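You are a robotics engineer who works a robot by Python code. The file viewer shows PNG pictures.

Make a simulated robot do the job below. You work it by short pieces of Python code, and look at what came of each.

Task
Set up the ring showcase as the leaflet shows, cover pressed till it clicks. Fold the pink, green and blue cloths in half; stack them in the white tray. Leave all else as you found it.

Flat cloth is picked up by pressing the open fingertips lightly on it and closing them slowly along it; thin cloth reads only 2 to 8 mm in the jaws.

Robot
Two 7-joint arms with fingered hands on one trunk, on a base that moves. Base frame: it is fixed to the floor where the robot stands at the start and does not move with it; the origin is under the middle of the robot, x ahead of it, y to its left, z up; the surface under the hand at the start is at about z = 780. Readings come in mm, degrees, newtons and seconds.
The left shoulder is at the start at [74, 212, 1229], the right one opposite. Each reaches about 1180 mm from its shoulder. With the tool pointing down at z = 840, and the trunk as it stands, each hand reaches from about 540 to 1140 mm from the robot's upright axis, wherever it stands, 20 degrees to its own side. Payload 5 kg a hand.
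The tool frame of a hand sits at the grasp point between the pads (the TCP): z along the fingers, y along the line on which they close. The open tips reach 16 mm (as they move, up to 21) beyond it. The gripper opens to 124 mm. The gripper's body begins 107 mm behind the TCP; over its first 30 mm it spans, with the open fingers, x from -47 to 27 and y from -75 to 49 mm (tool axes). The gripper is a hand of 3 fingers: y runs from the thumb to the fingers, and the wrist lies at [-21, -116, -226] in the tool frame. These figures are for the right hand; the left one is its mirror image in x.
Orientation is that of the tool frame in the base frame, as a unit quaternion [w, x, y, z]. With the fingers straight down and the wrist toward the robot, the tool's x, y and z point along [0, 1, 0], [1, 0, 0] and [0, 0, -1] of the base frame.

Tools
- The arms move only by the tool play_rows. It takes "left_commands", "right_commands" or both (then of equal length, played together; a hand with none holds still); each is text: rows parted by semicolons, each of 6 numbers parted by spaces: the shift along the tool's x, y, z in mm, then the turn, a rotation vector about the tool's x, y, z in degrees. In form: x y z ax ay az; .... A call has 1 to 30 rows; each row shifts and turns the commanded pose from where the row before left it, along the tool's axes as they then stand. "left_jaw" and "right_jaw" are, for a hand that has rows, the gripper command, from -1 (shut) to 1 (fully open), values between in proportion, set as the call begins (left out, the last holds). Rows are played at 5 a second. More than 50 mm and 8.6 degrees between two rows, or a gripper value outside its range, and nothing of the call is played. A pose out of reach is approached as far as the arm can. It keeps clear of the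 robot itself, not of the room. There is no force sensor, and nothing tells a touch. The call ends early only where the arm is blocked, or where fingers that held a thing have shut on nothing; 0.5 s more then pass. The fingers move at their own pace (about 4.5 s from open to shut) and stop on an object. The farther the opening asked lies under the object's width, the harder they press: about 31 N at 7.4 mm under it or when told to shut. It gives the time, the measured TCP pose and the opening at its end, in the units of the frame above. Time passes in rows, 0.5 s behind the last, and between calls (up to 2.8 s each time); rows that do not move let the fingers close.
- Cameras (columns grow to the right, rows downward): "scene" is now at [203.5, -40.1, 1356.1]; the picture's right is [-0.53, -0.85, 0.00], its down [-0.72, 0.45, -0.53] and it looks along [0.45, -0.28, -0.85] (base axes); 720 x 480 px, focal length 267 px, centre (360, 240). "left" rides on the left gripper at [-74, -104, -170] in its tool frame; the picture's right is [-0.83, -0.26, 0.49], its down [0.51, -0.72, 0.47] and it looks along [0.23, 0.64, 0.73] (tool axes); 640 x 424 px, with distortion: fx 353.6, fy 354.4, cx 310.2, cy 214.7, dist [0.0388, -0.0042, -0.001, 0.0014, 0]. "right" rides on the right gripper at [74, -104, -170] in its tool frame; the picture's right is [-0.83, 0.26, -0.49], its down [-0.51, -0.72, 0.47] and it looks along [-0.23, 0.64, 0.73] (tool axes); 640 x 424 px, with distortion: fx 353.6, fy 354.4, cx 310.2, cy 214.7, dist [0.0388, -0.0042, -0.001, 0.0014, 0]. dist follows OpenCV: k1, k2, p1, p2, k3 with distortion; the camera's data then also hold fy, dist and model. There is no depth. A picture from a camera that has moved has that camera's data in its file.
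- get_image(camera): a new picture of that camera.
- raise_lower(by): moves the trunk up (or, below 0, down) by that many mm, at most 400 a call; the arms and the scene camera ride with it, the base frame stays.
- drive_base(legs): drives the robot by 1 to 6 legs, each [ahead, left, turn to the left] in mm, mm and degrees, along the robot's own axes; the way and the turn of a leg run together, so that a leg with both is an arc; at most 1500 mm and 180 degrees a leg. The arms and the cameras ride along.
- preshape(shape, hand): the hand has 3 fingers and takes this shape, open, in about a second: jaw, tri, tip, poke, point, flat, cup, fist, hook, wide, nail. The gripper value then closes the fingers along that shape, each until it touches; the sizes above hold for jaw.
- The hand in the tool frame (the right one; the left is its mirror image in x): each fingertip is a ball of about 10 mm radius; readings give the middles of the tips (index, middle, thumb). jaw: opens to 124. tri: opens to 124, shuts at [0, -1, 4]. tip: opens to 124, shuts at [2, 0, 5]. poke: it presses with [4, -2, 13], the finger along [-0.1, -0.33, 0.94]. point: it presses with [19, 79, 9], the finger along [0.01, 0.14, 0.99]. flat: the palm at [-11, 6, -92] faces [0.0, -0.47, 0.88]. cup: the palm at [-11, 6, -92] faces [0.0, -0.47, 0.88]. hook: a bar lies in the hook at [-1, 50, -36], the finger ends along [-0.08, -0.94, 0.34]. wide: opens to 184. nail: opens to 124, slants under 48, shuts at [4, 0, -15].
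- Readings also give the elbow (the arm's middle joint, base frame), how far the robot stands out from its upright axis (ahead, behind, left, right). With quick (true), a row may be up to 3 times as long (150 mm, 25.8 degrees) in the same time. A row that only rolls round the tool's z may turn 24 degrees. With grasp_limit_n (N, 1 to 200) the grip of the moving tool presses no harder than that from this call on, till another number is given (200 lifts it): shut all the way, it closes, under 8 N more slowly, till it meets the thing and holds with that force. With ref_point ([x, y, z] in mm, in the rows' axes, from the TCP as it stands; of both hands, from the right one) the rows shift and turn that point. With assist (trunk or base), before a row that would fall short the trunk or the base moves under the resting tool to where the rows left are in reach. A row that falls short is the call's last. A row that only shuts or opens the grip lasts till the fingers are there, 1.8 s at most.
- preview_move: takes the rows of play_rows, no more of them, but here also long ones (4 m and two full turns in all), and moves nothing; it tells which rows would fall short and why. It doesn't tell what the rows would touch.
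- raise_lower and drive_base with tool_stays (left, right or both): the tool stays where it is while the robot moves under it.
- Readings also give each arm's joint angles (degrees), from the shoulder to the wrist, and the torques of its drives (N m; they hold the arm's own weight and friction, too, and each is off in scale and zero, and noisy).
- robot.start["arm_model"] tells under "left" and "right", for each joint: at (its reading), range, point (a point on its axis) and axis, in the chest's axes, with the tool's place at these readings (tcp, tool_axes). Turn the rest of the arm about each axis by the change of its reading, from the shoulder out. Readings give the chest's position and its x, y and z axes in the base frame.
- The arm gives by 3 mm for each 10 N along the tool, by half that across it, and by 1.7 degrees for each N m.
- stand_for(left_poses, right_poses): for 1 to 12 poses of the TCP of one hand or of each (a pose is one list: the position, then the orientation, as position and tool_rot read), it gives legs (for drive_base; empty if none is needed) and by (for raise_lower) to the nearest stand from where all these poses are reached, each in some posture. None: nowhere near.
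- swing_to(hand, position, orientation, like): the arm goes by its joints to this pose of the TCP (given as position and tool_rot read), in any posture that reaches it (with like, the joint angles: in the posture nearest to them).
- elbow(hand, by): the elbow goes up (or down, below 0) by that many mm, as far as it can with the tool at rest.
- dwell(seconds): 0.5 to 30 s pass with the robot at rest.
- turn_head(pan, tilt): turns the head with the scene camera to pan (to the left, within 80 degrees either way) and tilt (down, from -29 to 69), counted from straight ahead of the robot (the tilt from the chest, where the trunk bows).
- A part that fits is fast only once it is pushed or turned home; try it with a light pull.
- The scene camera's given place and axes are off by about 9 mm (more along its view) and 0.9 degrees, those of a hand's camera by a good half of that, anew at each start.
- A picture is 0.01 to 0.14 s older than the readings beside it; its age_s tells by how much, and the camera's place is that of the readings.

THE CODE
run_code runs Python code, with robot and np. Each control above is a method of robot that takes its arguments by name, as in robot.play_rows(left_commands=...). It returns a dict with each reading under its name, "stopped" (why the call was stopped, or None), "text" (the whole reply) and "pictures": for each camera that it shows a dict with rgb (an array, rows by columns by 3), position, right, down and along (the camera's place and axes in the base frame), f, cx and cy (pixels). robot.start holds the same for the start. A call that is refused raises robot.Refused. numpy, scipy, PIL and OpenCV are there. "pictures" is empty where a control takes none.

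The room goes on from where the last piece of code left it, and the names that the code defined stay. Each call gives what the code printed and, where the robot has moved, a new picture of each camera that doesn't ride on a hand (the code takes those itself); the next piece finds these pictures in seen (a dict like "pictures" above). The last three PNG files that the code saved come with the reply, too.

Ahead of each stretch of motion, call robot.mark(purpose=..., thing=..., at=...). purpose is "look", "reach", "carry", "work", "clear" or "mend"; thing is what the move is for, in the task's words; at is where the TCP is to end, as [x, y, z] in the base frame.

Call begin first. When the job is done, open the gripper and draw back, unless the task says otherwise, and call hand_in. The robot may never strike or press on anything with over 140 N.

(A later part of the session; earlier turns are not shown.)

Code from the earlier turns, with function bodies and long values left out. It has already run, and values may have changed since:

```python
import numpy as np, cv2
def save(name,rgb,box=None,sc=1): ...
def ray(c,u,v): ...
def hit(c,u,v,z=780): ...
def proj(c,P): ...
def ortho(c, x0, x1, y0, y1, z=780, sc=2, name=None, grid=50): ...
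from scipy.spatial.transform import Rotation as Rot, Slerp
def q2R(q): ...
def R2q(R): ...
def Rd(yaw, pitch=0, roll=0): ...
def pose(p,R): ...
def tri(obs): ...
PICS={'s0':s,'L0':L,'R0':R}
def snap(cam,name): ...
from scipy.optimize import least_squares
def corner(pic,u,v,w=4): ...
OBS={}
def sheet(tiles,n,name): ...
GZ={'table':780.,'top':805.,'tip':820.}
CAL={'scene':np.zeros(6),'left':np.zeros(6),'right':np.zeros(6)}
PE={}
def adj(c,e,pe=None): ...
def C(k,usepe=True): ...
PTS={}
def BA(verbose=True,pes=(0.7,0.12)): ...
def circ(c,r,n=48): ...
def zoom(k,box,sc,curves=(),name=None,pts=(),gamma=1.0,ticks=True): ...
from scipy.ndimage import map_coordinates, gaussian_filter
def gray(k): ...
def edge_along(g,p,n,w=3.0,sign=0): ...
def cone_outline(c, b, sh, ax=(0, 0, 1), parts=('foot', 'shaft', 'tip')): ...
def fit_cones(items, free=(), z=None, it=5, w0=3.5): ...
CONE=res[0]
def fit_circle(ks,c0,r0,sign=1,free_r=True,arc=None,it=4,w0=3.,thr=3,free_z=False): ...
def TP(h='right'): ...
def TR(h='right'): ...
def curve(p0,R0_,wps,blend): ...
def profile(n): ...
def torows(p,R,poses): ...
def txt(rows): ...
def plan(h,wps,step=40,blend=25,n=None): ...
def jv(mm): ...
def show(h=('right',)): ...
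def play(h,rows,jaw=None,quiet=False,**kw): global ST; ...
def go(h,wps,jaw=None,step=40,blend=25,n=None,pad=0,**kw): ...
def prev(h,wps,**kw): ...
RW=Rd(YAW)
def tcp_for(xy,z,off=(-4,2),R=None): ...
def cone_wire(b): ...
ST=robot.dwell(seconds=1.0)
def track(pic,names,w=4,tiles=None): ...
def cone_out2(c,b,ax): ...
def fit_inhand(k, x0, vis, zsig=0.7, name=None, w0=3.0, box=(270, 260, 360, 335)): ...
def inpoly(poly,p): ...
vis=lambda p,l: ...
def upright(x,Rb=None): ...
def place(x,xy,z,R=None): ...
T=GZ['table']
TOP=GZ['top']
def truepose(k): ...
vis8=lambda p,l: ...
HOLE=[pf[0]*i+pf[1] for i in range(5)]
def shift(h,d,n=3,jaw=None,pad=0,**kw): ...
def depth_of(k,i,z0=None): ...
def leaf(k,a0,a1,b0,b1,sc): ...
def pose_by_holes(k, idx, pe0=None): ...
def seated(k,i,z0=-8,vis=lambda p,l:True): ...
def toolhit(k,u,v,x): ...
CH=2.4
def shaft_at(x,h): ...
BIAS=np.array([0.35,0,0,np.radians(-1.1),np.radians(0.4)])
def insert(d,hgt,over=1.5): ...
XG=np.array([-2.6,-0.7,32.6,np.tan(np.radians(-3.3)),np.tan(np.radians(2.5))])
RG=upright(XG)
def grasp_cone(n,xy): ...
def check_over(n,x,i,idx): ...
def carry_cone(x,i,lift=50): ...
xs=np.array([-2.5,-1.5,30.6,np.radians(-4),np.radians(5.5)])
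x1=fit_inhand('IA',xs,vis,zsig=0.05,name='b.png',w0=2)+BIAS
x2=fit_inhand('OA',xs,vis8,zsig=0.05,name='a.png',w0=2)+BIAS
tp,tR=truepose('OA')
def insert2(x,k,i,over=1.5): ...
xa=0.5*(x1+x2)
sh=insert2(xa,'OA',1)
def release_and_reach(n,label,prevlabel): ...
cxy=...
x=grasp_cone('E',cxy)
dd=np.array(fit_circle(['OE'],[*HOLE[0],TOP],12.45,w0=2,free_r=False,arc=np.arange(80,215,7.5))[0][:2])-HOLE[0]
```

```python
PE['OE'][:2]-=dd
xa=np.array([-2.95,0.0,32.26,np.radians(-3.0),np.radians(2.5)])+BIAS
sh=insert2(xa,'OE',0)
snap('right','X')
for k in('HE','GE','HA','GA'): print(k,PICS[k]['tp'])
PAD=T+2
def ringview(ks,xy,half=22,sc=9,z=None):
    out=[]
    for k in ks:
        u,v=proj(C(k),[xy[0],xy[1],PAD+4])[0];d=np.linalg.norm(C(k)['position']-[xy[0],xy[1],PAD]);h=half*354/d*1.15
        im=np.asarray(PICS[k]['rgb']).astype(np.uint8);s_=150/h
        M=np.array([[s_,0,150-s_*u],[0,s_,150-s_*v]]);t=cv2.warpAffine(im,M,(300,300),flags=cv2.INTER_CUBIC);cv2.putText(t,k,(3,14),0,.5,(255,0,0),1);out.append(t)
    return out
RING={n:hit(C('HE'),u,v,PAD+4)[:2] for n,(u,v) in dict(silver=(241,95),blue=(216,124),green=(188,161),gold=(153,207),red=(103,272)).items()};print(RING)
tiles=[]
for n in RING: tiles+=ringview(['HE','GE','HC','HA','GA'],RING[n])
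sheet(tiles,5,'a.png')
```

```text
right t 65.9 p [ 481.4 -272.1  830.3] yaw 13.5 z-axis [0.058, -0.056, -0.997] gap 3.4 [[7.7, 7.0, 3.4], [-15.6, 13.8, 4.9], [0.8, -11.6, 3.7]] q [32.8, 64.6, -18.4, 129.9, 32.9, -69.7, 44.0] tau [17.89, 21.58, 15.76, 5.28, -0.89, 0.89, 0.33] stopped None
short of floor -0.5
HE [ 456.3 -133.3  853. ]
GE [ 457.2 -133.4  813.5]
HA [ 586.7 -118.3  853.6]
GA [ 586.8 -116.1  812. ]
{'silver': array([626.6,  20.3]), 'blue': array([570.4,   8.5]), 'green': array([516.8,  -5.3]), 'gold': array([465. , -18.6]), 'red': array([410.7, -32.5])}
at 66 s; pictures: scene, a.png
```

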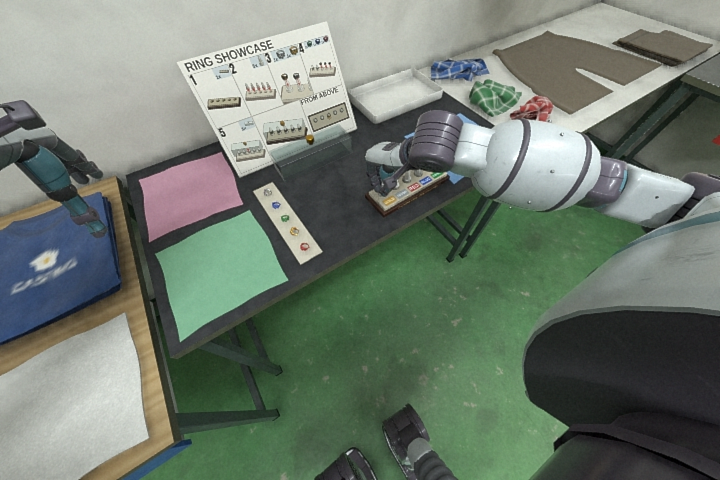

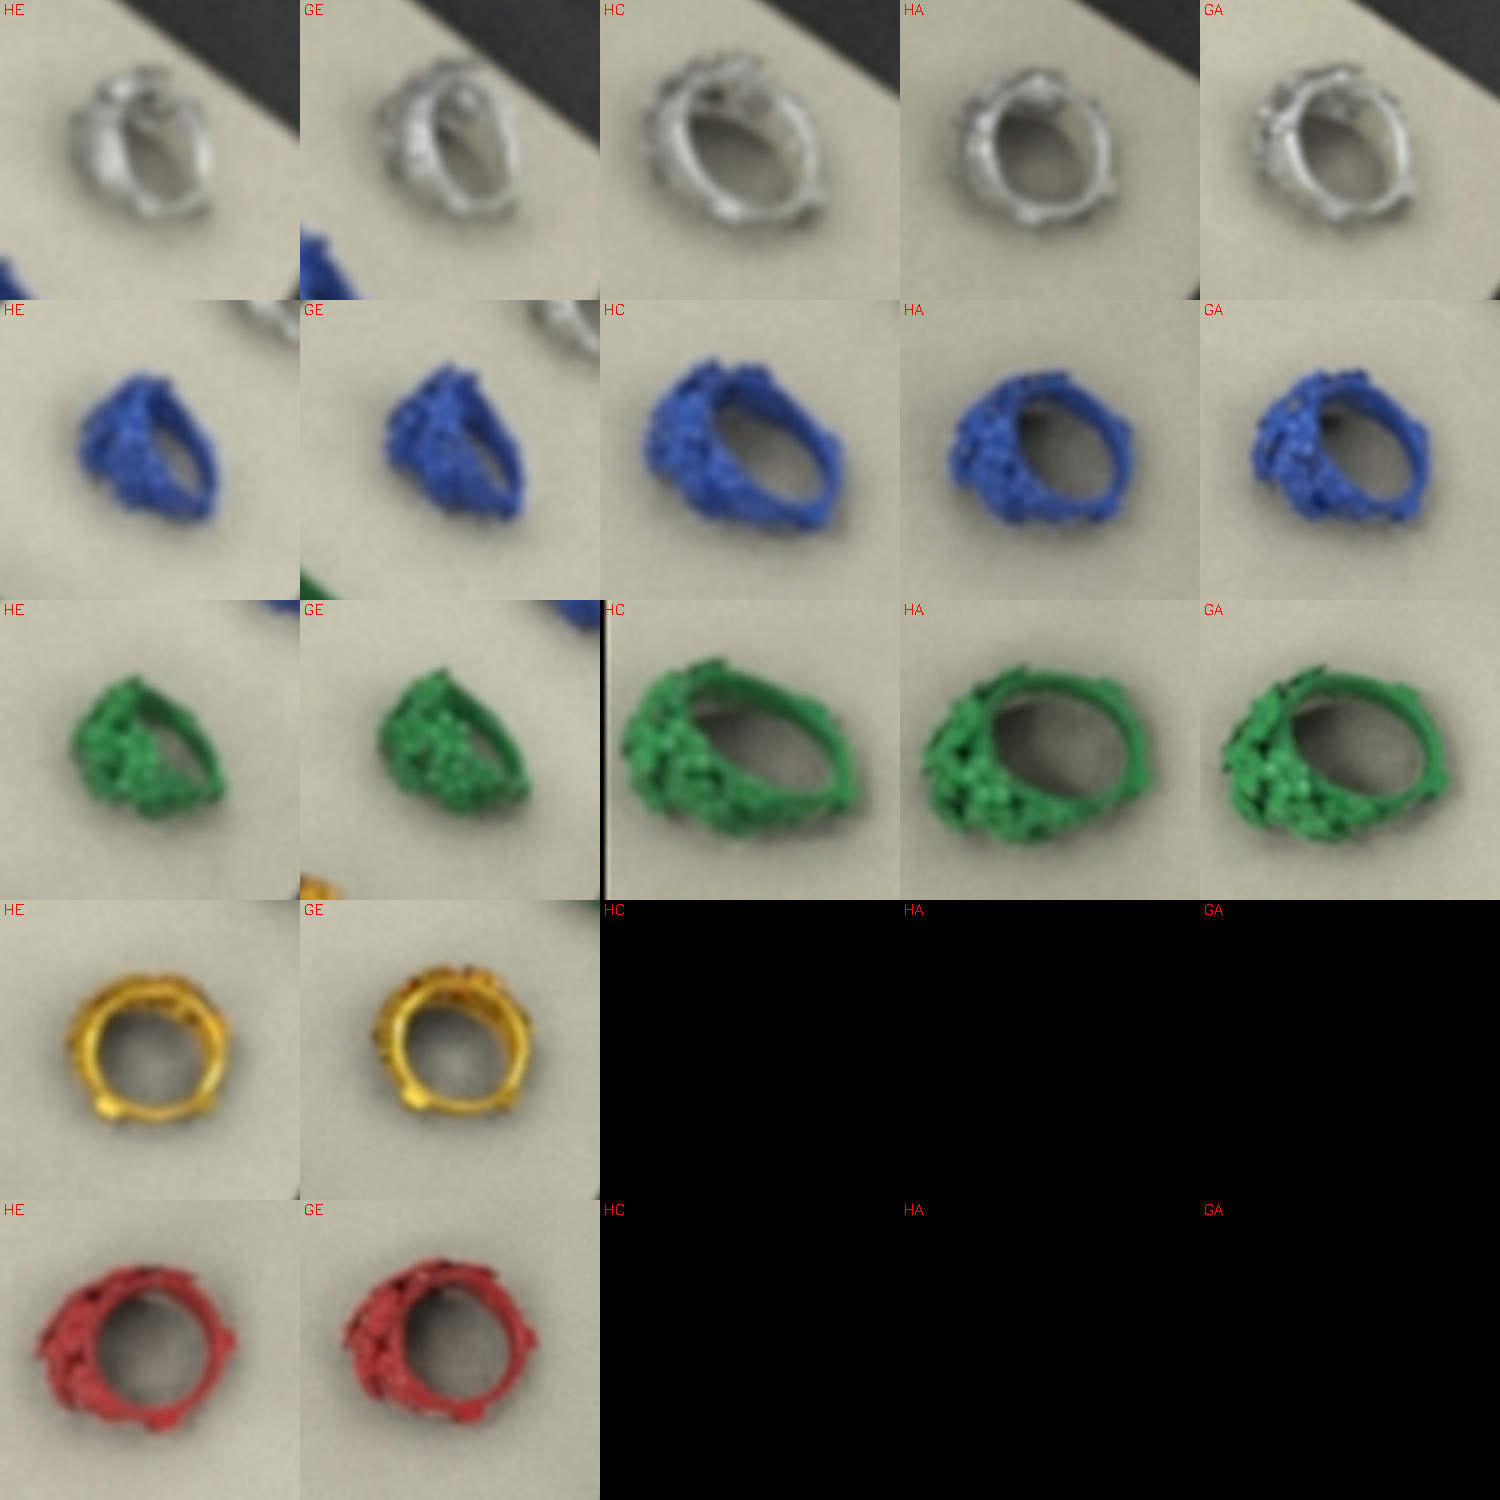

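```python
RP=['HE','GE','HC','GC','HA','GA','R18','R19']
for k in RP: track(k,['padBL','padBR','padFL','padFR','greenBR','pinkFR','leafBL'])
# drop points that are hidden or wrong
for n in ['padBL','padBR','padFL','padFR','greenBR','pinkFR','leafBL']: print(n,list(OBS[n]))
KEEP={k:v.copy() for k,v in PE.items()};CAL0={k:v.copy() for k,v in CAL.items()};GZ0=dict(GZ);PTS0={k:v.copy() for k,v in PTS.items()}
BA(pes=(1.2,0.2))
```

```text
out HE padFL
skip HE padFR [-2.  -3.9]
out GE padFL
skip GE padFR [-0. -0.]
out GE leafBL
out HC padFL
out HC padFR
skip HC leafBL [ 0.1 -3.5]
out GC padBL
out GC padFL
out GC padFR
out GC greenBR
out GC pinkFR
out GC leafBL
out HA padFL
out HA padFR
skip HA pinkFR [-1.  -3.2]
skip HA leafBL [-0.1 -3.9]
out GA padFL
out GA padFR
skip GA greenBR [-1.2 -3.3]
skip GA pinkFR [0. 0.]
skip GA leafBL [0. 0.]
out R18 padFL
out R18 padFR
out R18 greenBR
out R18 pinkFR
skip R18 leafBL [-0.2 -3.6]
out R19 padFL
out R19 padFR
out R19 greenBR
out R19 pinkFR
skip R19 leafBL [-0.2 -3.1]
padBL ['s0', 's1', 'L0', 'L1', 's2', 's4', 'HE', 'GE', 'HC', 'HA', 'GA', 'R18', 'R19']
padBR ['s0', 's1', 'L0', 'L1', 'R2', 's2', 's4', 'HE', 'GE', 'HC', 'GC', 'HA', 'GA', 'R18', 'R19']
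padFL ['s0', 's1', 's2', 's4']
padFR ['s0', 's1', 's2', 's4']
greenBR ['s0', 's1', 'L1', 's2', 's4', 'HE', 'GE', 'HC', 'HA']
pinkFR ['s0', 's1', 'L0', 'L1', 's2', 's4', 'HE', 'GE', 'HC']
leafBL ['s0', 's1', 'L0', 'L1', 'HE']
cost 24.148810086988497 {'scene': [-1.3, -2.31, -2.3, -0.12, -0.18, 1.0], 'left': [1.03, 0.39, -3.06, -0.06, 0.31, 0.2], 'right': [1.0, -2.9, -0.4, 0.06, -0.63, -0.24]} sd [2.86, 2.66, 3.38, 0.18, 0.19, 0.16, 2.48, 2.38, 3.44, 0.24, 0.28, 0.22, 0.84, 0.97, 2.8, 0.19, 0.18, 0.16] {'table': np.float64(778.1), 'top': np.float64(804.2), 'tip': np.float64(830.9)} [2.3 2.4 2.4] lo [-1.2 -0.8  0.1]
GA [-0.09, -0.55, -0.36, -0.07, 0.0, 0.02] {}
GC [-0.14, 0.05, -0.14, -0.01, 0.01, 0.02] {}
GE [-0.37, 0.42, -0.49, -0.03, 0.05, 0.09] {}
HA [-0.33, -0.66, -0.06, -0.05, -0.01, 0.04] {}
HC [0.24, 0.28, -0.2, -0.04, -0.01, 0.0] {}
HE [0.27, 0.23, 0.03, -0.02, 0.09, 0.0] {}
L0 [-0.26, -0.1, 0.07, -0.0, 0.01, -0.03] {}
L1 [0.07, -0.03, -0.06, -0.01, 0.03, -0.03] {}
R0 [-0.23, 0.3, -0.64, -0.03, 0.05, -0.01] {}
R1 [-0.22, 0.1, 0.7, 0.08, 0.09, -0.03] {}
R18 [0.04, -0.25, -0.06, -0.03, -0.0, 0.01] {}
R19 [0.05, -0.27, 0.41, 0.04, -0.01, 0.0] {}
R2 [0.23, -0.24, 0.65, 0.03, 0.0, 0.08] {}
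R3 [0.2, 0.45, -0.15, 0.03, -0.0, 0.03] {}
R5 [0.56, 0.47, -0.19, 0.08, 0.0, -0.04] {}
R6 [0.26, 0.16, 0.56, 0.03, -0.03, -0.0] {}
R7 [0.43, 0.29, 0.63, 0.01, -0.03, 0.02] {}
R8 [-0.76, -0.71, -0.72, 0.04, -0.08, -0.13] {}
s0 [-0.1, -0.75, 0.2, 0.03, 0.01, 0.02] {}
s1 [0.07, 0.08, 0.1, 0.01, -0.01, -0.01] {}
s2 [0.14, 0.41, 0.17, -0.01, -0.0, -0.01] {}
s4 [0.18, 0.45, 0.04, 0.0, -0.0, -0.02] {}
tool [array([ 0.5, -0.9]), array([-0.4,  0.7])]
at 66 s; pictures: none, as the robot has not moved
```

```python
T=GZ['table'];TOP=GZ['top']
H=np.array([PTS['hole%d'%i][:2] for i in range(1,5)]);pf=np.polyfit(np.arange(4),H,1);HOLE=[pf[0]*i+pf[1] for i in range(5)]
print([PTS[n] for n in('padBL','padBR','padFL','padFR')],HOLE)
PAD=np.mean([PTS[n][2] for n in('padBL','padBR')])
def ringmask(k,n):
    im=np.asarray(PICS[k]['rgb']).astype(float);r,g,b=im[...,0],im[...,1],im[...,2];s_=r+g+b+1
    if n=='blue': return np.clip(((b-r)+18)/95,0,1)
    if n=='green': return np.clip(((g-r)-0)/60,0,1)
    if n=='red': return np.clip(((r-g)-0)/100,0,1)
    if n=='gold': return np.clip(((r-b)-22)/90,0,1)
def carve(n,ks,res=0.5):
    xy=RING[n];X,Y,Z=np.meshgrid(np.arange(-16,16.1,res),np.arange(-16,16.1,res),np.arange(-2,20,res),indexing='ij')
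    P=np.stack([X.ravel()+xy[0],Y.ravel()+xy[1],Z.ravel()+PAD],1);ok=np.ones(len(P),bool)
    for k in ks:
        uv=proj(C(k),P);ins=(uv[:,0]>1)&(uv[:,0]<638)&(uv[:,1]>1)&(uv[:,1]<422)
        m=map_coordinates(ringmask(k,n),[uv[:,1],uv[:,0]],order=1);ok&=(m>0.4)|~ins
    return ok.reshape(X.shape)
tiles=[]
for n,ks in(('blue',['HE','GE','HC','GC','HA','GA','R18','R19']),('green',['HE','GE','HC','HA','GA'])):
    V=carve(n,ks)
    for z in range(4,40,4):
        t=cv2.resize((V[::-1,::-1,z]*255).astype(np.uint8),(156,156),interpolation=cv2.INTER_NEAREST);t=np.dstack([t]*3);cv2.putText(t,str(z*.5-2),(2,12),0,.45,(255,0,0),1);tiles.append(t)
sheet(tiles,9,'a.png')
tiles=[]
for n in RING:
    for k in('s0','HE','HA'):
        x0,y0=RING[n];t=ortho(C(k),x0-20,x0+20,y0-20,y0+20,PAD+6,7,grid=0)[:280,:280];tiles.append(np.ascontiguousarray(t))
sheet([tiles[3*i+j] for j in range(3) for i in range(5)],5,'b.png')
```

```text
[array([648.3,  59.2, 780.8]), array([663. ,  -0.7, 780.6]), array([366.6, -10.1, 780.1]), array([381.6, -70.5, 780.1])] [array([ 483.8, -275.3]), array([ 493.7, -317.4]), array([ 503.7, -359.6]), array([ 513.7, -401.7]), array([ 523.7, -443.8])]
at 66 s; pictures: a.png, b.png
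```

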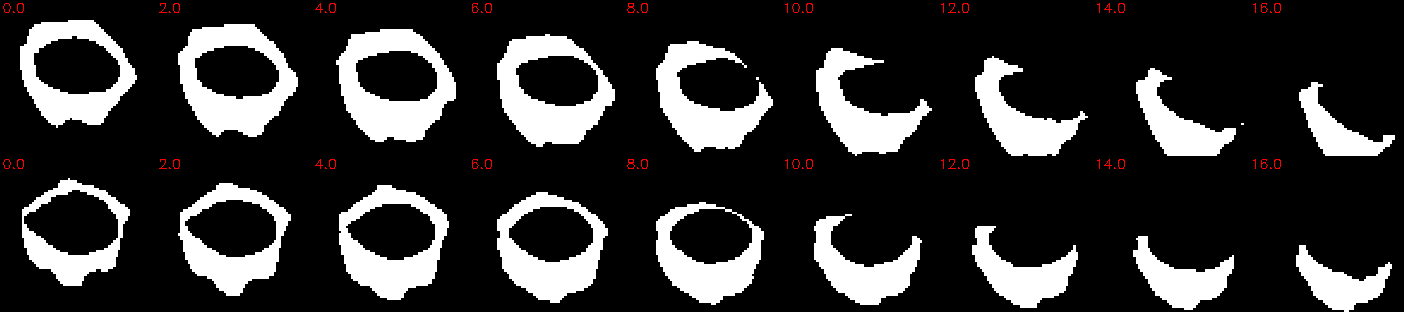

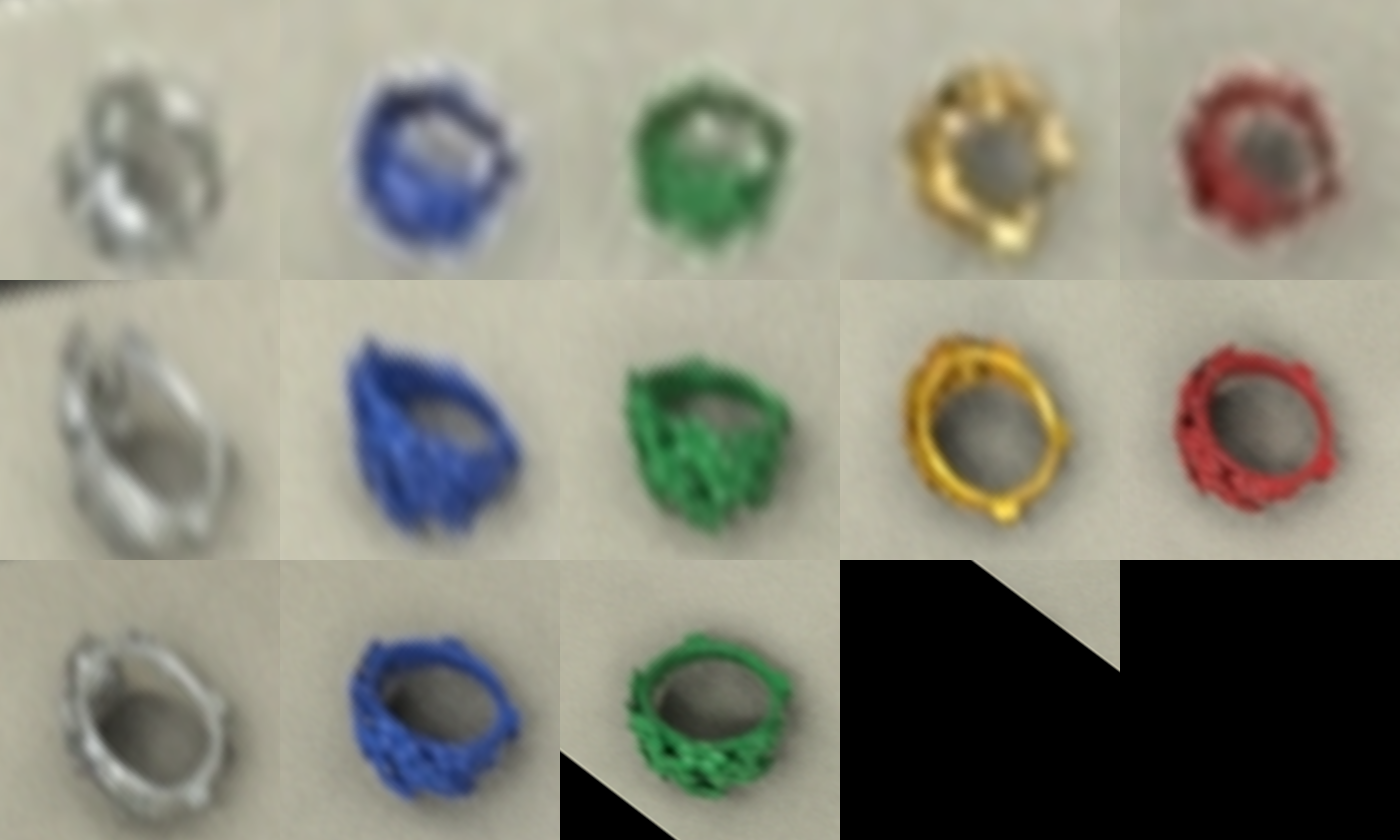

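```python
RS=dict(ri=8.8,r0=10.4,r1=11.5,w0=1.5,w1=6.5,sg=75.)
def ringR(yaw,tilt,roll=0): return Rot.from_euler('ZYX',[yaw,-tilt,roll],degrees=True).as_matrix()
TH=np.radians(np.arange(-180,181,10.))
def ring_mesh(c0,Rm,s):
    f=np.exp(-(np.degrees(TH)/s['sg'])**2);w=s['w0']+(s['w1']-s['w0'])*f;ro=s['r0']+(s['r1']-s['r0'])*f
    U=np.stack([np.cos(TH),np.sin(TH),0*TH],1);Z=np.array([0,0,1.])
    V=np.stack([U*s['ri']+np.outer(w,Z),U*(ro[:,None]*.5+s['ri']*.5)+np.outer(w,Z),U*ro[:,None]+np.outer(w*.6,Z),U*ro[:,None]-np.outer(w*.6,Z),U*(ro[:,None]*.5+s['ri']*.5)-np.outer(w,Z),U*s['ri']-np.outer(w,Z)],1)
    return V@Rm.T+c0
def ring_render(c,V,org,N,ss=5):
    uv=(proj(c,V.reshape(-1,3)).reshape(len(TH),6,2)-org+.5)*ss-.5
    m=np.zeros((N*ss,N*ss),np.uint8)
    for i in range(len(TH)-1):
        cv2.fillConvexPoly(m,cv2.convexHull((uv[i:i+2].reshape(-1,2)*16).astype(np.int32)),255,cv2.LINE_AA,4)
    return gaussian_filter(cv2.resize(m.astype(np.float32)/255,(N,N),interpolation=cv2.INTER_AREA),0.9)
def ring_target(k,n,xy):
    c=C(k);u,v=proj(c,[xy[0],xy[1],PAD+6])[0];N=64;o=np.array([int(u)-32,int(v)-32])
    if not(18<u<622 and 18<v<406): return None
    m=ringmask(k,n);mm=np.pad(m,40,constant_values=np.nan)[o[1]+40:o[1]+40+N,o[0]+40:o[0]+40+N]
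    hi=np.nanpercentile(mm[mm>0.35],35);return c,o,np.clip(mm/hi,0,1)
RPOSE={'silver':[*RING['silver'],PAD+5,67,10],'blue':[*RING['blue'],PAD+5,119,10],'green':[*RING['green'],PAD+5,141,10],'gold':[*RING['gold'],PAD+5,45,10],'red':[*RING['red'],PAD+5,97,10]}
def fit_rings(views,free=()):
    tg={n:[t for t in(ring_target(k,n,RING[n]) for k in ks) if t] for n,ks in views.items()};names=list(views)
    x0=np.concatenate([RPOSE[n] for n in names]+[[RS[f] for f in free]])
    sc=np.concatenate([[1,1,1,8,5]]*len(names)+[[8 if f=='sg' else .6 for f in free]])
    def f(y):
        x=x0+(y-1)*sc;s=dict(RS);s.update(zip(free,x[5*len(names):]));r=[]
        for i,n in enumerate(names):
            p=x[5*i:5*i+5];V=ring_mesh(p[:3],ringR(p[3],p[4]),s)
            for c,o,m in tg[n]: r.append(np.nan_to_num(ring_render(c,V,o,64)-m).ravel())
            r.append([(V[...,2].min()-PAD)*1.5])
        return np.concatenate(r)
    so=least_squares(f,np.ones(len(x0)),diff_step=0.15,max_nfev=25);x=x0+(so.x-1)*sc
    for i,n in enumerate(names): RPOSE[n]=list(x[5*i:5*i+5]);print(n,np.round(x[5*i:5*i+5]-[0,0,PAD,0,0],1))
    RS.update(zip(free,x[5*len(names):]));print({k:round(float(v),2) for k,v in RS.items()},so.cost)
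    return tg
import time;t0=time.time()
tg=fit_rings({'blue':['HE','HC','HA','GA','R18'],'green':['HE','GE','HC','HA','GA'],'red':['HE','GE'],'gold':['HE','GE']},free=('ri','r0','r1','w0','w1','sg'));print(time.time()-t0)
tiles=[]
for n in tg:
    p=RPOSE[n];V=ring_mesh(np.array(p[:3]),ringR(p[3],p[4]),RS)
    for c,o,m in tg[n]:
        r_=ring_render(c,V,o,64);tiles.append(cv2.resize((np.dstack([r_,np.nan_to_num(m),np.nan_to_num(m)])*255).astype(np.uint8),(192,192),interpolation=cv2.INTER_CUBIC))
sheet(tiles,7,'a.png')
```

```text
blue [569.4   6.8   5.7 138.7  20.5]
green [515.4  -6.7   7.  159.5  20.3]
red [410.5 -31.4   4.4 116.   21. ]
gold [464.3 -18.8   4.7  73.6  17.3]
{'ri': 9.11, 'r0': 11.29, 'r1': 11.24, 'w0': 1.68, 'w1': 7.9, 'sg': 78.56} 313.39364142217534
8.608663320541382
at 66 s; pictures: a.png
```

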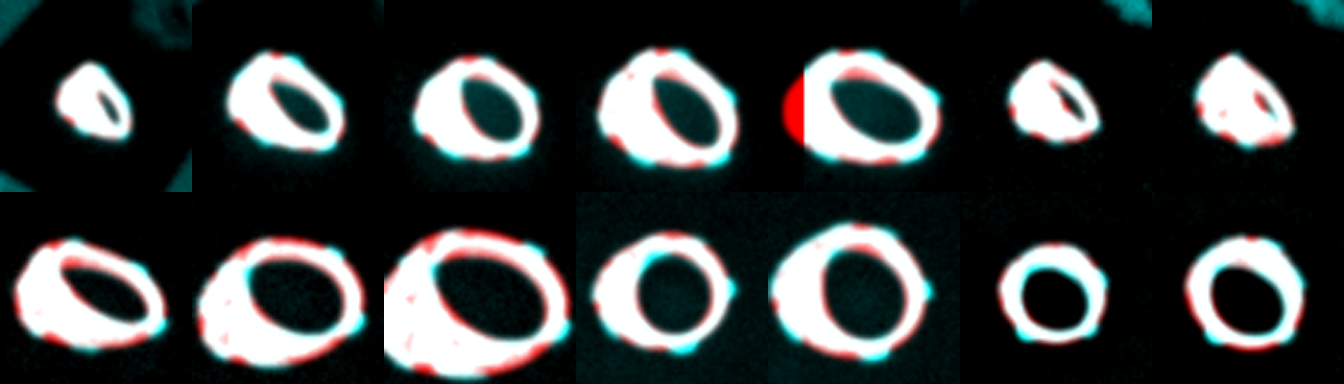

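```python
def prev_rows(h,wps):
    rows=torows(TP(h),TR(h),[(np.array(p,float),R) for p,R in wps])
    return robot.preview_move(**{h+'_commands':txt(rows)})['text']
up=(TP()+[0,0,55],RW)
for yaw in(-10,-25,-40,-55):
    print('gold',yaw,prev_rows('right',[up,([464,-19,850],Rd(yaw)),([464,-19,795],Rd(yaw))]))
for yaw in(73,90,105,133):
    print('place',yaw,prev_rows('right',[up,([464,-19,850],Rd(-10)),([484,-275,880],Rd(yaw)),([484,-275,845],Rd(yaw)),([524,-444,880],Rd(yaw)),([524,-444,845],Rd(yaw))]))
print('red',prev_rows('right',[up,([410,-31,850],Rd(10)),([410,-31,795],Rd(10))]))
```

```text
gold -10 every row is in reach
right fingertips at the last pose, as now bent (base frame): [[473.0, -12.0, 790.0], [475.0, -35.0, 789.0], [453.0, -16.0, 790.0]]
gold -25 every row is in reach
right fingertips at the last pose, as now bent (base frame): [[475.0, -14.0, 790.0], [470.0, -37.0, 789.0], [454.0, -13.0, 790.0]]
gold -40 every row is in reach
right fingertips at the last pose, as now bent (base frame): [[475.0, -17.0, 790.0], [465.0, -38.0, 789.0], [456.0, -10.0, 790.0]]
gold -55 every row is in reach
right fingertips at the last pose, as now bent (base frame): [[475.0, -19.0, 790.0], [460.0, -37.0, 789.0], [458.0, -8.0, 790.0]]
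place 73 every row is in reach
right fingertips at the last pose, as now bent (base frame): [[518.0, -434.0, 840.0], [542.0, -435.0, 839.0], [520.0, -455.0, 840.0]]
place 90 every row is in reach
right fingertips at the last pose, as now bent (base frame): [[515.0, -436.0, 840.0], [538.0, -430.0, 839.0], [523.0, -455.0, 840.0]]
place 105 every row is in reach
right fingertips at the last pose, as now bent (base frame): [[514.0, -439.0, 840.0], [535.0, -427.0, 839.0], [527.0, -455.0, 840.0]]
place 133 every row is in reach
right fingertips at the last pose, as now bent (base frame): [[513.0, -444.0, 840.0], [526.0, -424.0, 839.0], [532.0, -452.0, 840.0]]
red every row is in reach
right fingertips at the last pose, as now bent (base frame): [[416.0, -21.0, 790.0], [426.0, -43.0, 789.0], [399.0, -32.0, 790.0]]
at 66 s; pictures: scene
```

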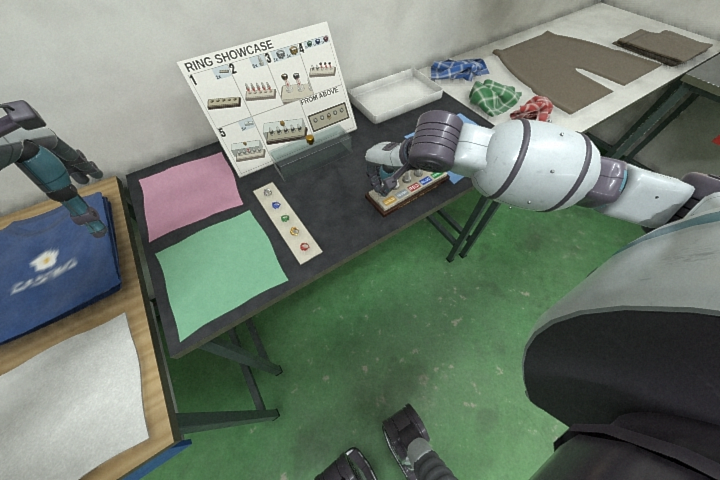

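```python
robot.mark(purpose='clear',thing='fifth cone',at=(TP()+[0,0,55]).tolist())
shift('right',[0,0,1.2],n=1,pad=3,jaw=40)
g0=np.array(RPOSE['gold'][:2])
robot.mark(purpose='reach',thing='gold ring',at=[g0[0],g0[1],PAD+15])
go('right',[(TP()+[0,0,55],TR()),(TP()+[-5,70,62],Rd(3))],step=35,blend=20)
snap('right','P0');snap('scene','s7')
ST=robot.preshape(shape='tip',hand='right');show()
go('right',[(np.r_[g0,PAD+70],Rd(-30)),(np.r_[g0,PAD+45],Rd(-30))],jaw=36,n=14,blend=20)
snap('right','P1');save('r.png',PICS['P1']['rgb'],None,2)
snap('scene','s8')
a=zoom('s7',(355,140,460,225),7,[cone_wire([*h,TOP-6.9])[::3] for h in HOLE]);b=zoom('s8',(355,140,460,225),7,[cone_wire([*h,TOP-6.9])[::3] for h in HOLE]);sheet([a,b],2,'a.png')
```

```text
right t 67.2 p [ 481.3 -271.9  830.2] yaw 13.5 z-axis [0.057, -0.057, -0.997] gap 30.8 [[7.8, 25.7, 4.4], [-15.6, 29.1, 4.9], [0.5, -26.7, 3.5]] q [32.9, 64.6, -18.4, 129.9, 32.9, -69.8, 44.0] tau [18.91, 22.33, 17.27, 5.77, -1.01, 1.02, 0.36] stopped None
right t 68.7 p [ 476.2 -202.6  893.2] yaw 3.1 z-axis [0.006, -0.003, -1.0] gap 39.2 [[7.2, 29.3, 4.7], [-16.0, 30.3, 5.0], [-0.6, -31.3, 4.1]] q [47.4, 53.7, -23.4, 133.6, 32.2, -92.0, 53.3] tau [22.8, 16.95, 14.71, 5.66, -1.22, 0.98, 0.38] stopped None
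right t 69.6 p [ 475.8 -200.9  893. ] yaw 2.8 z-axis [0.004, -0.001, -1.0] gap 117.9 [[0.6, 70.0, 3.2], [-13.5, -3.5, -55.0], [0.1, -71.3, 3.6]] q [47.5, 53.4, -23.5, 133.7, 31.9, -92.4, 53.7] tau [23.59, 16.73, 14.93, 5.46, -1.23, 0.81, 0.39] stopped None
right t 73.0 p [464.5 -19.3 825.6] yaw -29.8 z-axis [-0.003, 0.001, -1.0] gap 36.7 [[0.7, 26.9, 4.6], [-13.0, -4.0, -57.3], [-0.6, -29.0, 3.1]] q [86.9, 36.6, -79.2, 121.1, 31.1, -113.1, 113.7] tau [34.09, 2.52, 17.92, 4.91, -1.43, -0.36, 0.26] stopped None
at 73 s; pictures: scene, r.png, a.png
```

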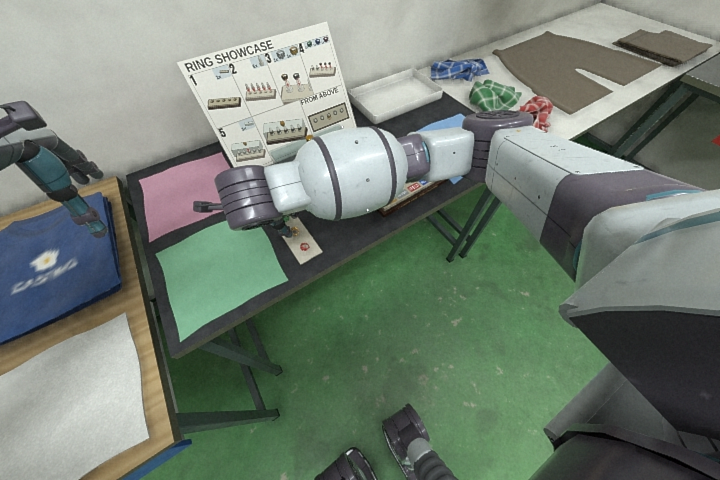

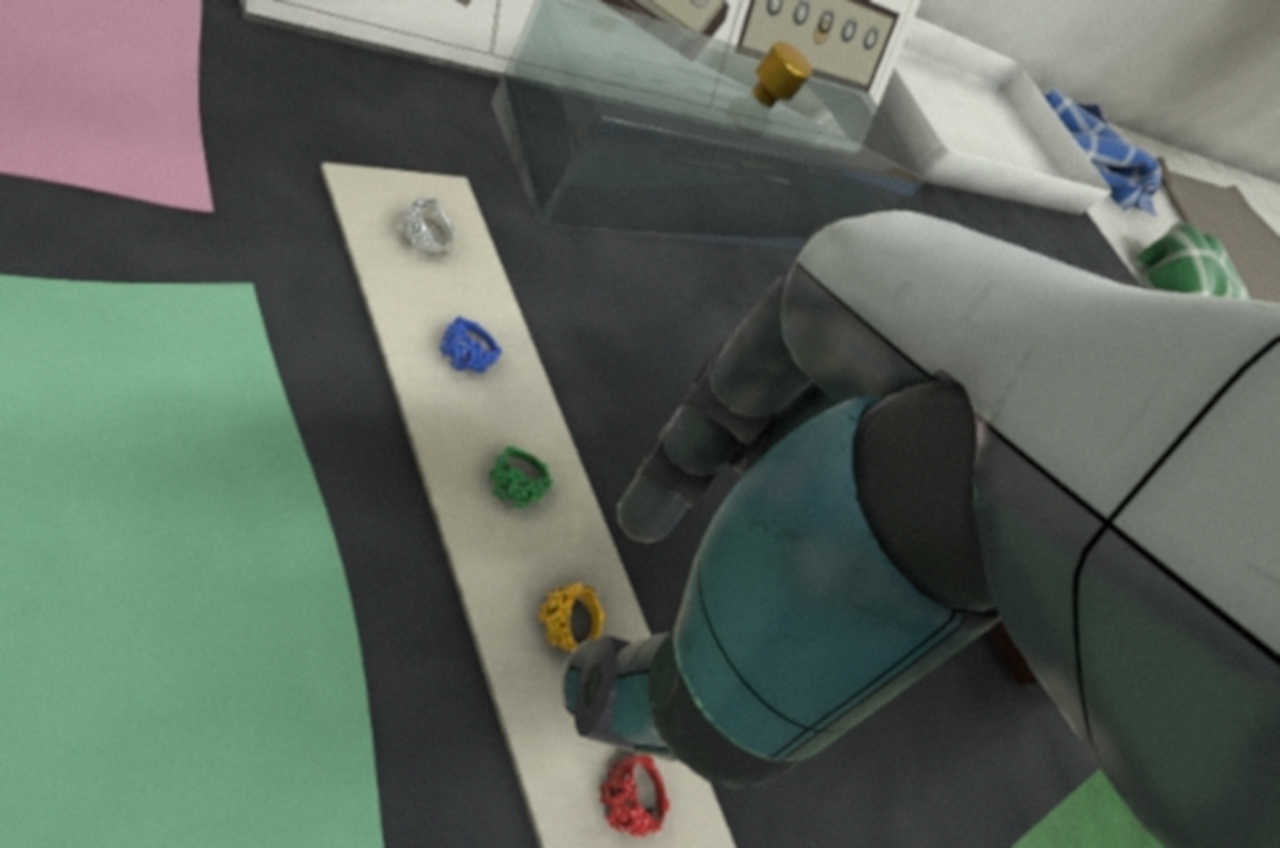

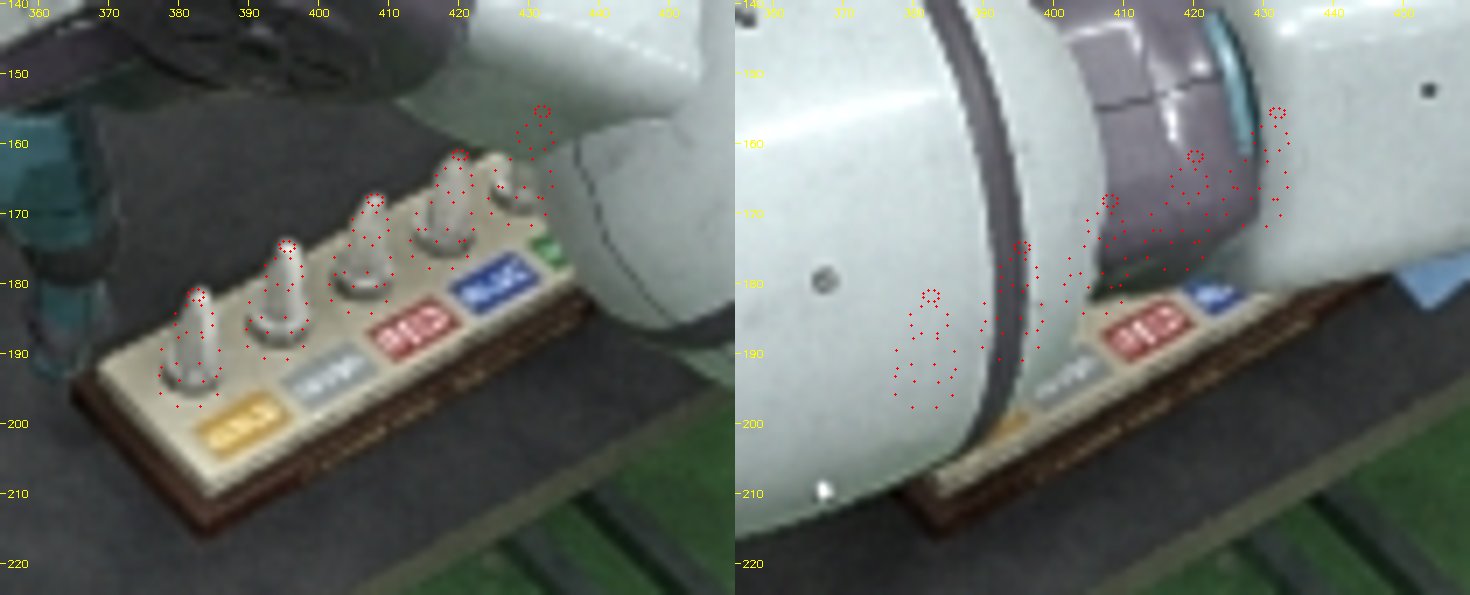

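```python
for n,(u,v) in dict(padBL=(160.5,81),padBR=(233.5,88.5),greenBR=(126.5,141),pinkFR=(106.5,106),faBL=(368.5,25),faBR=(434.5,46)).items():
    OBS[n]['P1']=corner('P1',u,v)
OBS['knob']['P1']=(394.5,29.5)
BA(verbose=False,pes=(1.2,0.2));print(CAL['right'],GZ,PE['P1'],[np.round(proj(C('P1'),PTS[n])[0]-OBS[n]['P1'],1) for n in OBS if 'P1' in OBS[n]])
T=GZ['table'];TOP=GZ['top'];PAD=np.mean([PTS[n][2] for n in('padBL','padBR')])-0.3
H=np.array([PTS['hole%d'%i][:2] for i in range(1,5)]);pf=np.polyfit(np.arange(4),H,1);HOLE=[pf[0]*i+pf[1] for i in range(5)];print(PAD,HOLE)
_rt=ring_target
def ring_target(k,n,xy):
    t=_rt(k,n,xy)
    if t is None: return None
    c,o,m=t;u,v=proj(c,[xy[0],xy[1],PAD+6])[0]-o;d=np.linalg.norm(c['position']-[xy[0],xy[1],PAD]);Y,X=np.mgrid[:64,:64]
    m=m.copy();m[np.hypot(X-u,Y-v)>19*354/d*1.2]=np.nan
    if k in HIDE:
        hm=np.zeros((64,64),np.uint8);cv2.fillPoly(hm,[np.array(HIDE[k],np.int32)-o.astype(np.int32)],1);m[hm>0]=np.nan
    return c,o,np.clip((m-0.12)/0.88,0,1)
HIDE={'P1':[(280,340),(284,324),(294,316),(330,312),(380,390),(330,380),(285,368)]}
tg=fit_rings({'blue':['HE','HC','HA','GA','R18','P1'],'green':['HE','GE','HC','HA','GA','P1'],'red':['HE','GE','P1'],'gold':['HE','GE','P1']},free=('ri','r0','r1','w0','w1','sg'))
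tiles=[]
for n in tg:
    p=RPOSE[n];V=ring_mesh(np.array(p[:3]),ringR(p[3],p[4]),RS)
    for c,o,m in tg[n]:
        r_=ring_render(c,V,o,64);tiles.append(cv2.resize((np.dstack([r_,np.nan_to_num(m),np.nan_to_num(m)])*255).astype(np.uint8),(192,192),interpolation=cv2.INTER_CUBIC))
sheet(tiles,6,'a.png')
tiles=[]
for n in RING: tiles+=ringview(['P1'],RING[n])
sheet(tiles,5,'b.png')
```

```text
[ 0.9 -3.2  1.9 -0.1 -0.6 -0.2] {'table': np.float64(775.9731195582885), 'top': np.float64(802.3397815175325), 'tip': np.float64(828.877374472719)} [-0.5 -0.8 -0.2  0.1  0.6 -0.1] [array([0.2, 0.5]), array([0.1, 0.1]), array([-0.2, -0.4]), array([-0.1, -0.4]), array([-0.1,  1.1]), array([-0. ,  0.5]), array([ 0.1, -2.4])]
778.2123993844536 [array([ 485.4, -275.7]), array([ 495.3, -317.9]), array([ 505.2, -360. ]), array([ 515.2, -402.2]), array([ 525.1, -444.4])]
blue [571.3   6.1   6.4 136.5  19.4]
green [517.7  -6.9   7.  158.9  18.7]
red [410.8 -32.7   8.7 115.   20. ]
gold [464.5 -20.1   7.7  67.3  17. ]
{'ri': 9.08, 'r0': 10.65, 'r1': 11.61, 'w0': 2.06, 'w1': 7.52, 'sg': 74.35} 320.48872124818433
at 73 s; pictures: a.png, b.png
```

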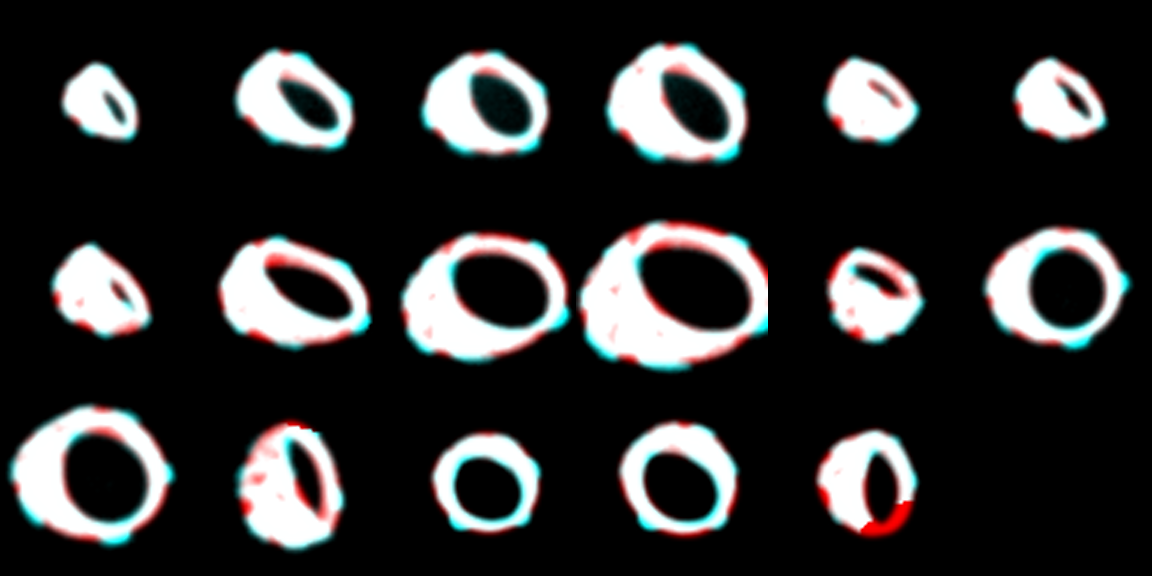

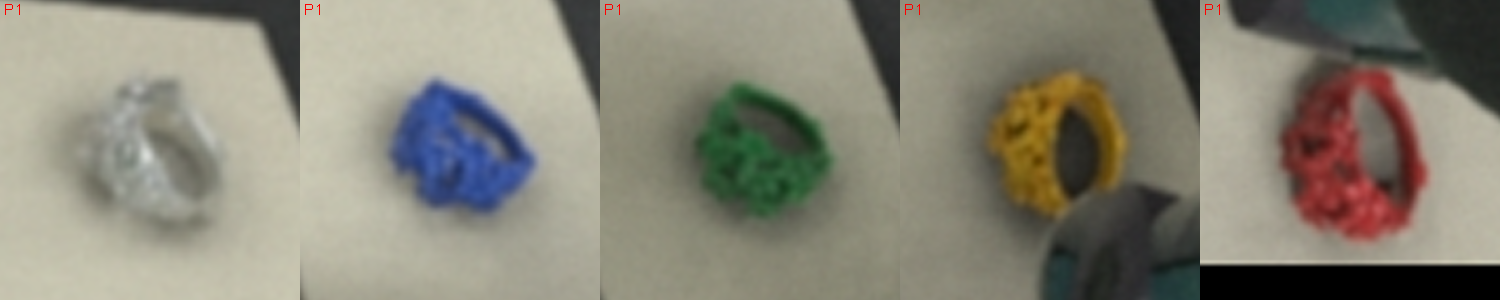

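```python
del OBS['knob']['P1']
RY=Rd(-30)
tg_=np.array([465.0,-19.3,794.6])-RY@np.array([0,-1,0])
go('right',[(tg_,RY)],step=12)
print(tg_)
snap('right','P2');PE['P2']=PE['P1'].copy()
p=RPOSE['gold'];V=ring_mesh(np.array(p[:3]),ringR(p[3],p[4]),RS)
zoom('P2',(260,220,380,350),8,[V[::2,[0,5]].reshape(-1,3)],'a.png',gamma=.7)
```

```text
right t 74.0 p [465.8 -19.8 798.2] yaw -29.7 z-axis [0.003, 0.002, -1.0] gap 37.0 [[0.7, 26.9, 4.6], [-13.0, -4.0, -57.3], [-0.1, -28.1, 3.5]] q [84.9, 36.5, -80.2, 119.4, 28.3, -111.0, 113.7] tau [30.29, 3.09, 13.24, 4.57, -0.67, 0.01, 0.29] stopped None
[465.9 -19.8 794.6]
at 74 s; pictures: scene, a.png
```

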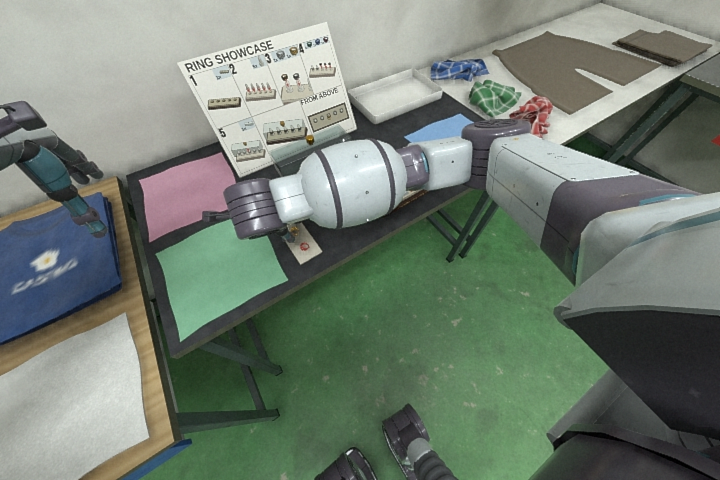

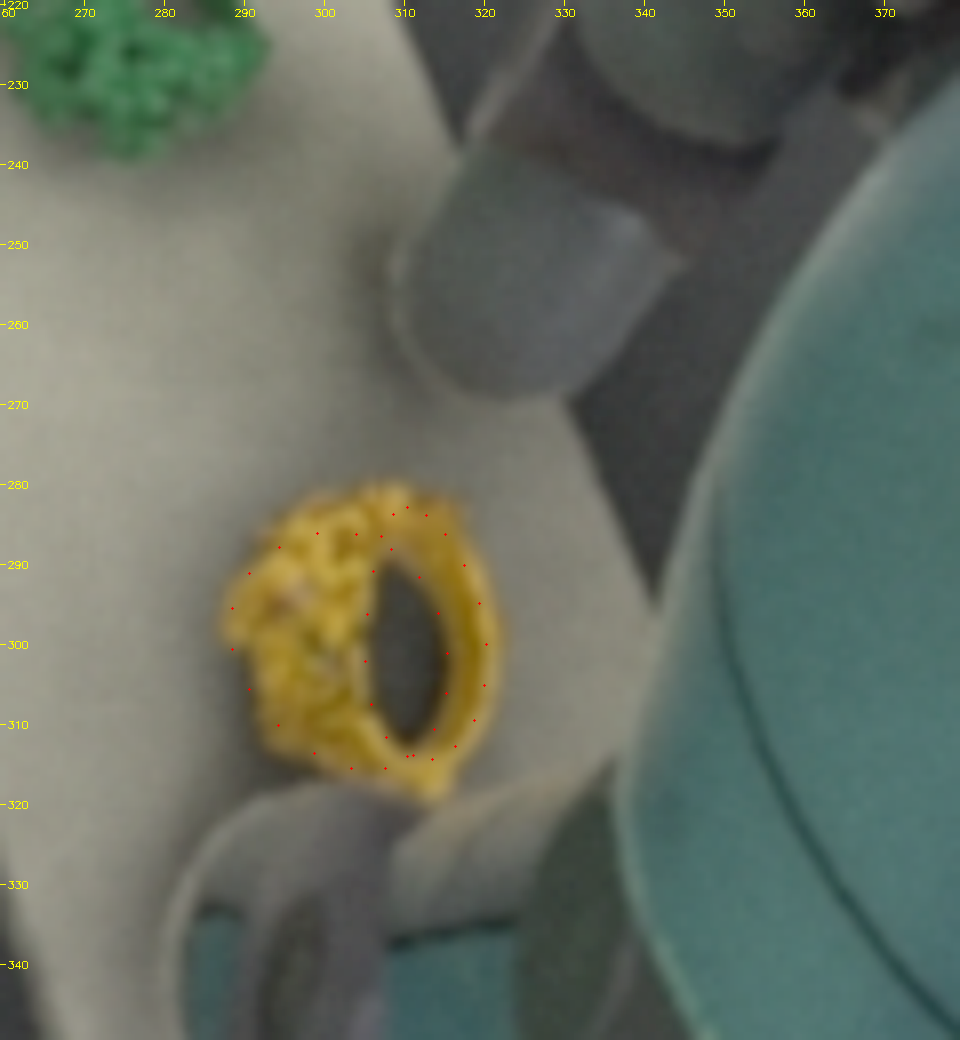

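```python
play('right',[np.array([0,-1.0,-3.4,0,0,0])]+[np.zeros(6)]*4,jaw=0,grasp_limit_n=5)
snap('right','P3');PE['P3']=PE['P1'].copy()
zoom('P3',(260,220,380,350),8,[],'a.png',gamma=.7,pts=[truepose('P3')[0]+truepose('P3')[1]@t for t in PICS['P3']['tips']])
```

```text
right t 75.5 p [465.1 -19.5 798.9] yaw -29.7 z-axis [0.002, 0.001, -1.0] gap 19.3 [[2.8, 18.3, 4.7], [-12.7, -4.9, -60.6], [-0.2, -19.6, 2.7]] q [84.9, 36.5, -80.1, 119.6, 28.3, -111.2, 113.8] tau [32.41, 2.71, 16.35, 5.39, -0.94, -0.25, 0.22] stopped None
at 75 s; pictures: scene, a.png
```

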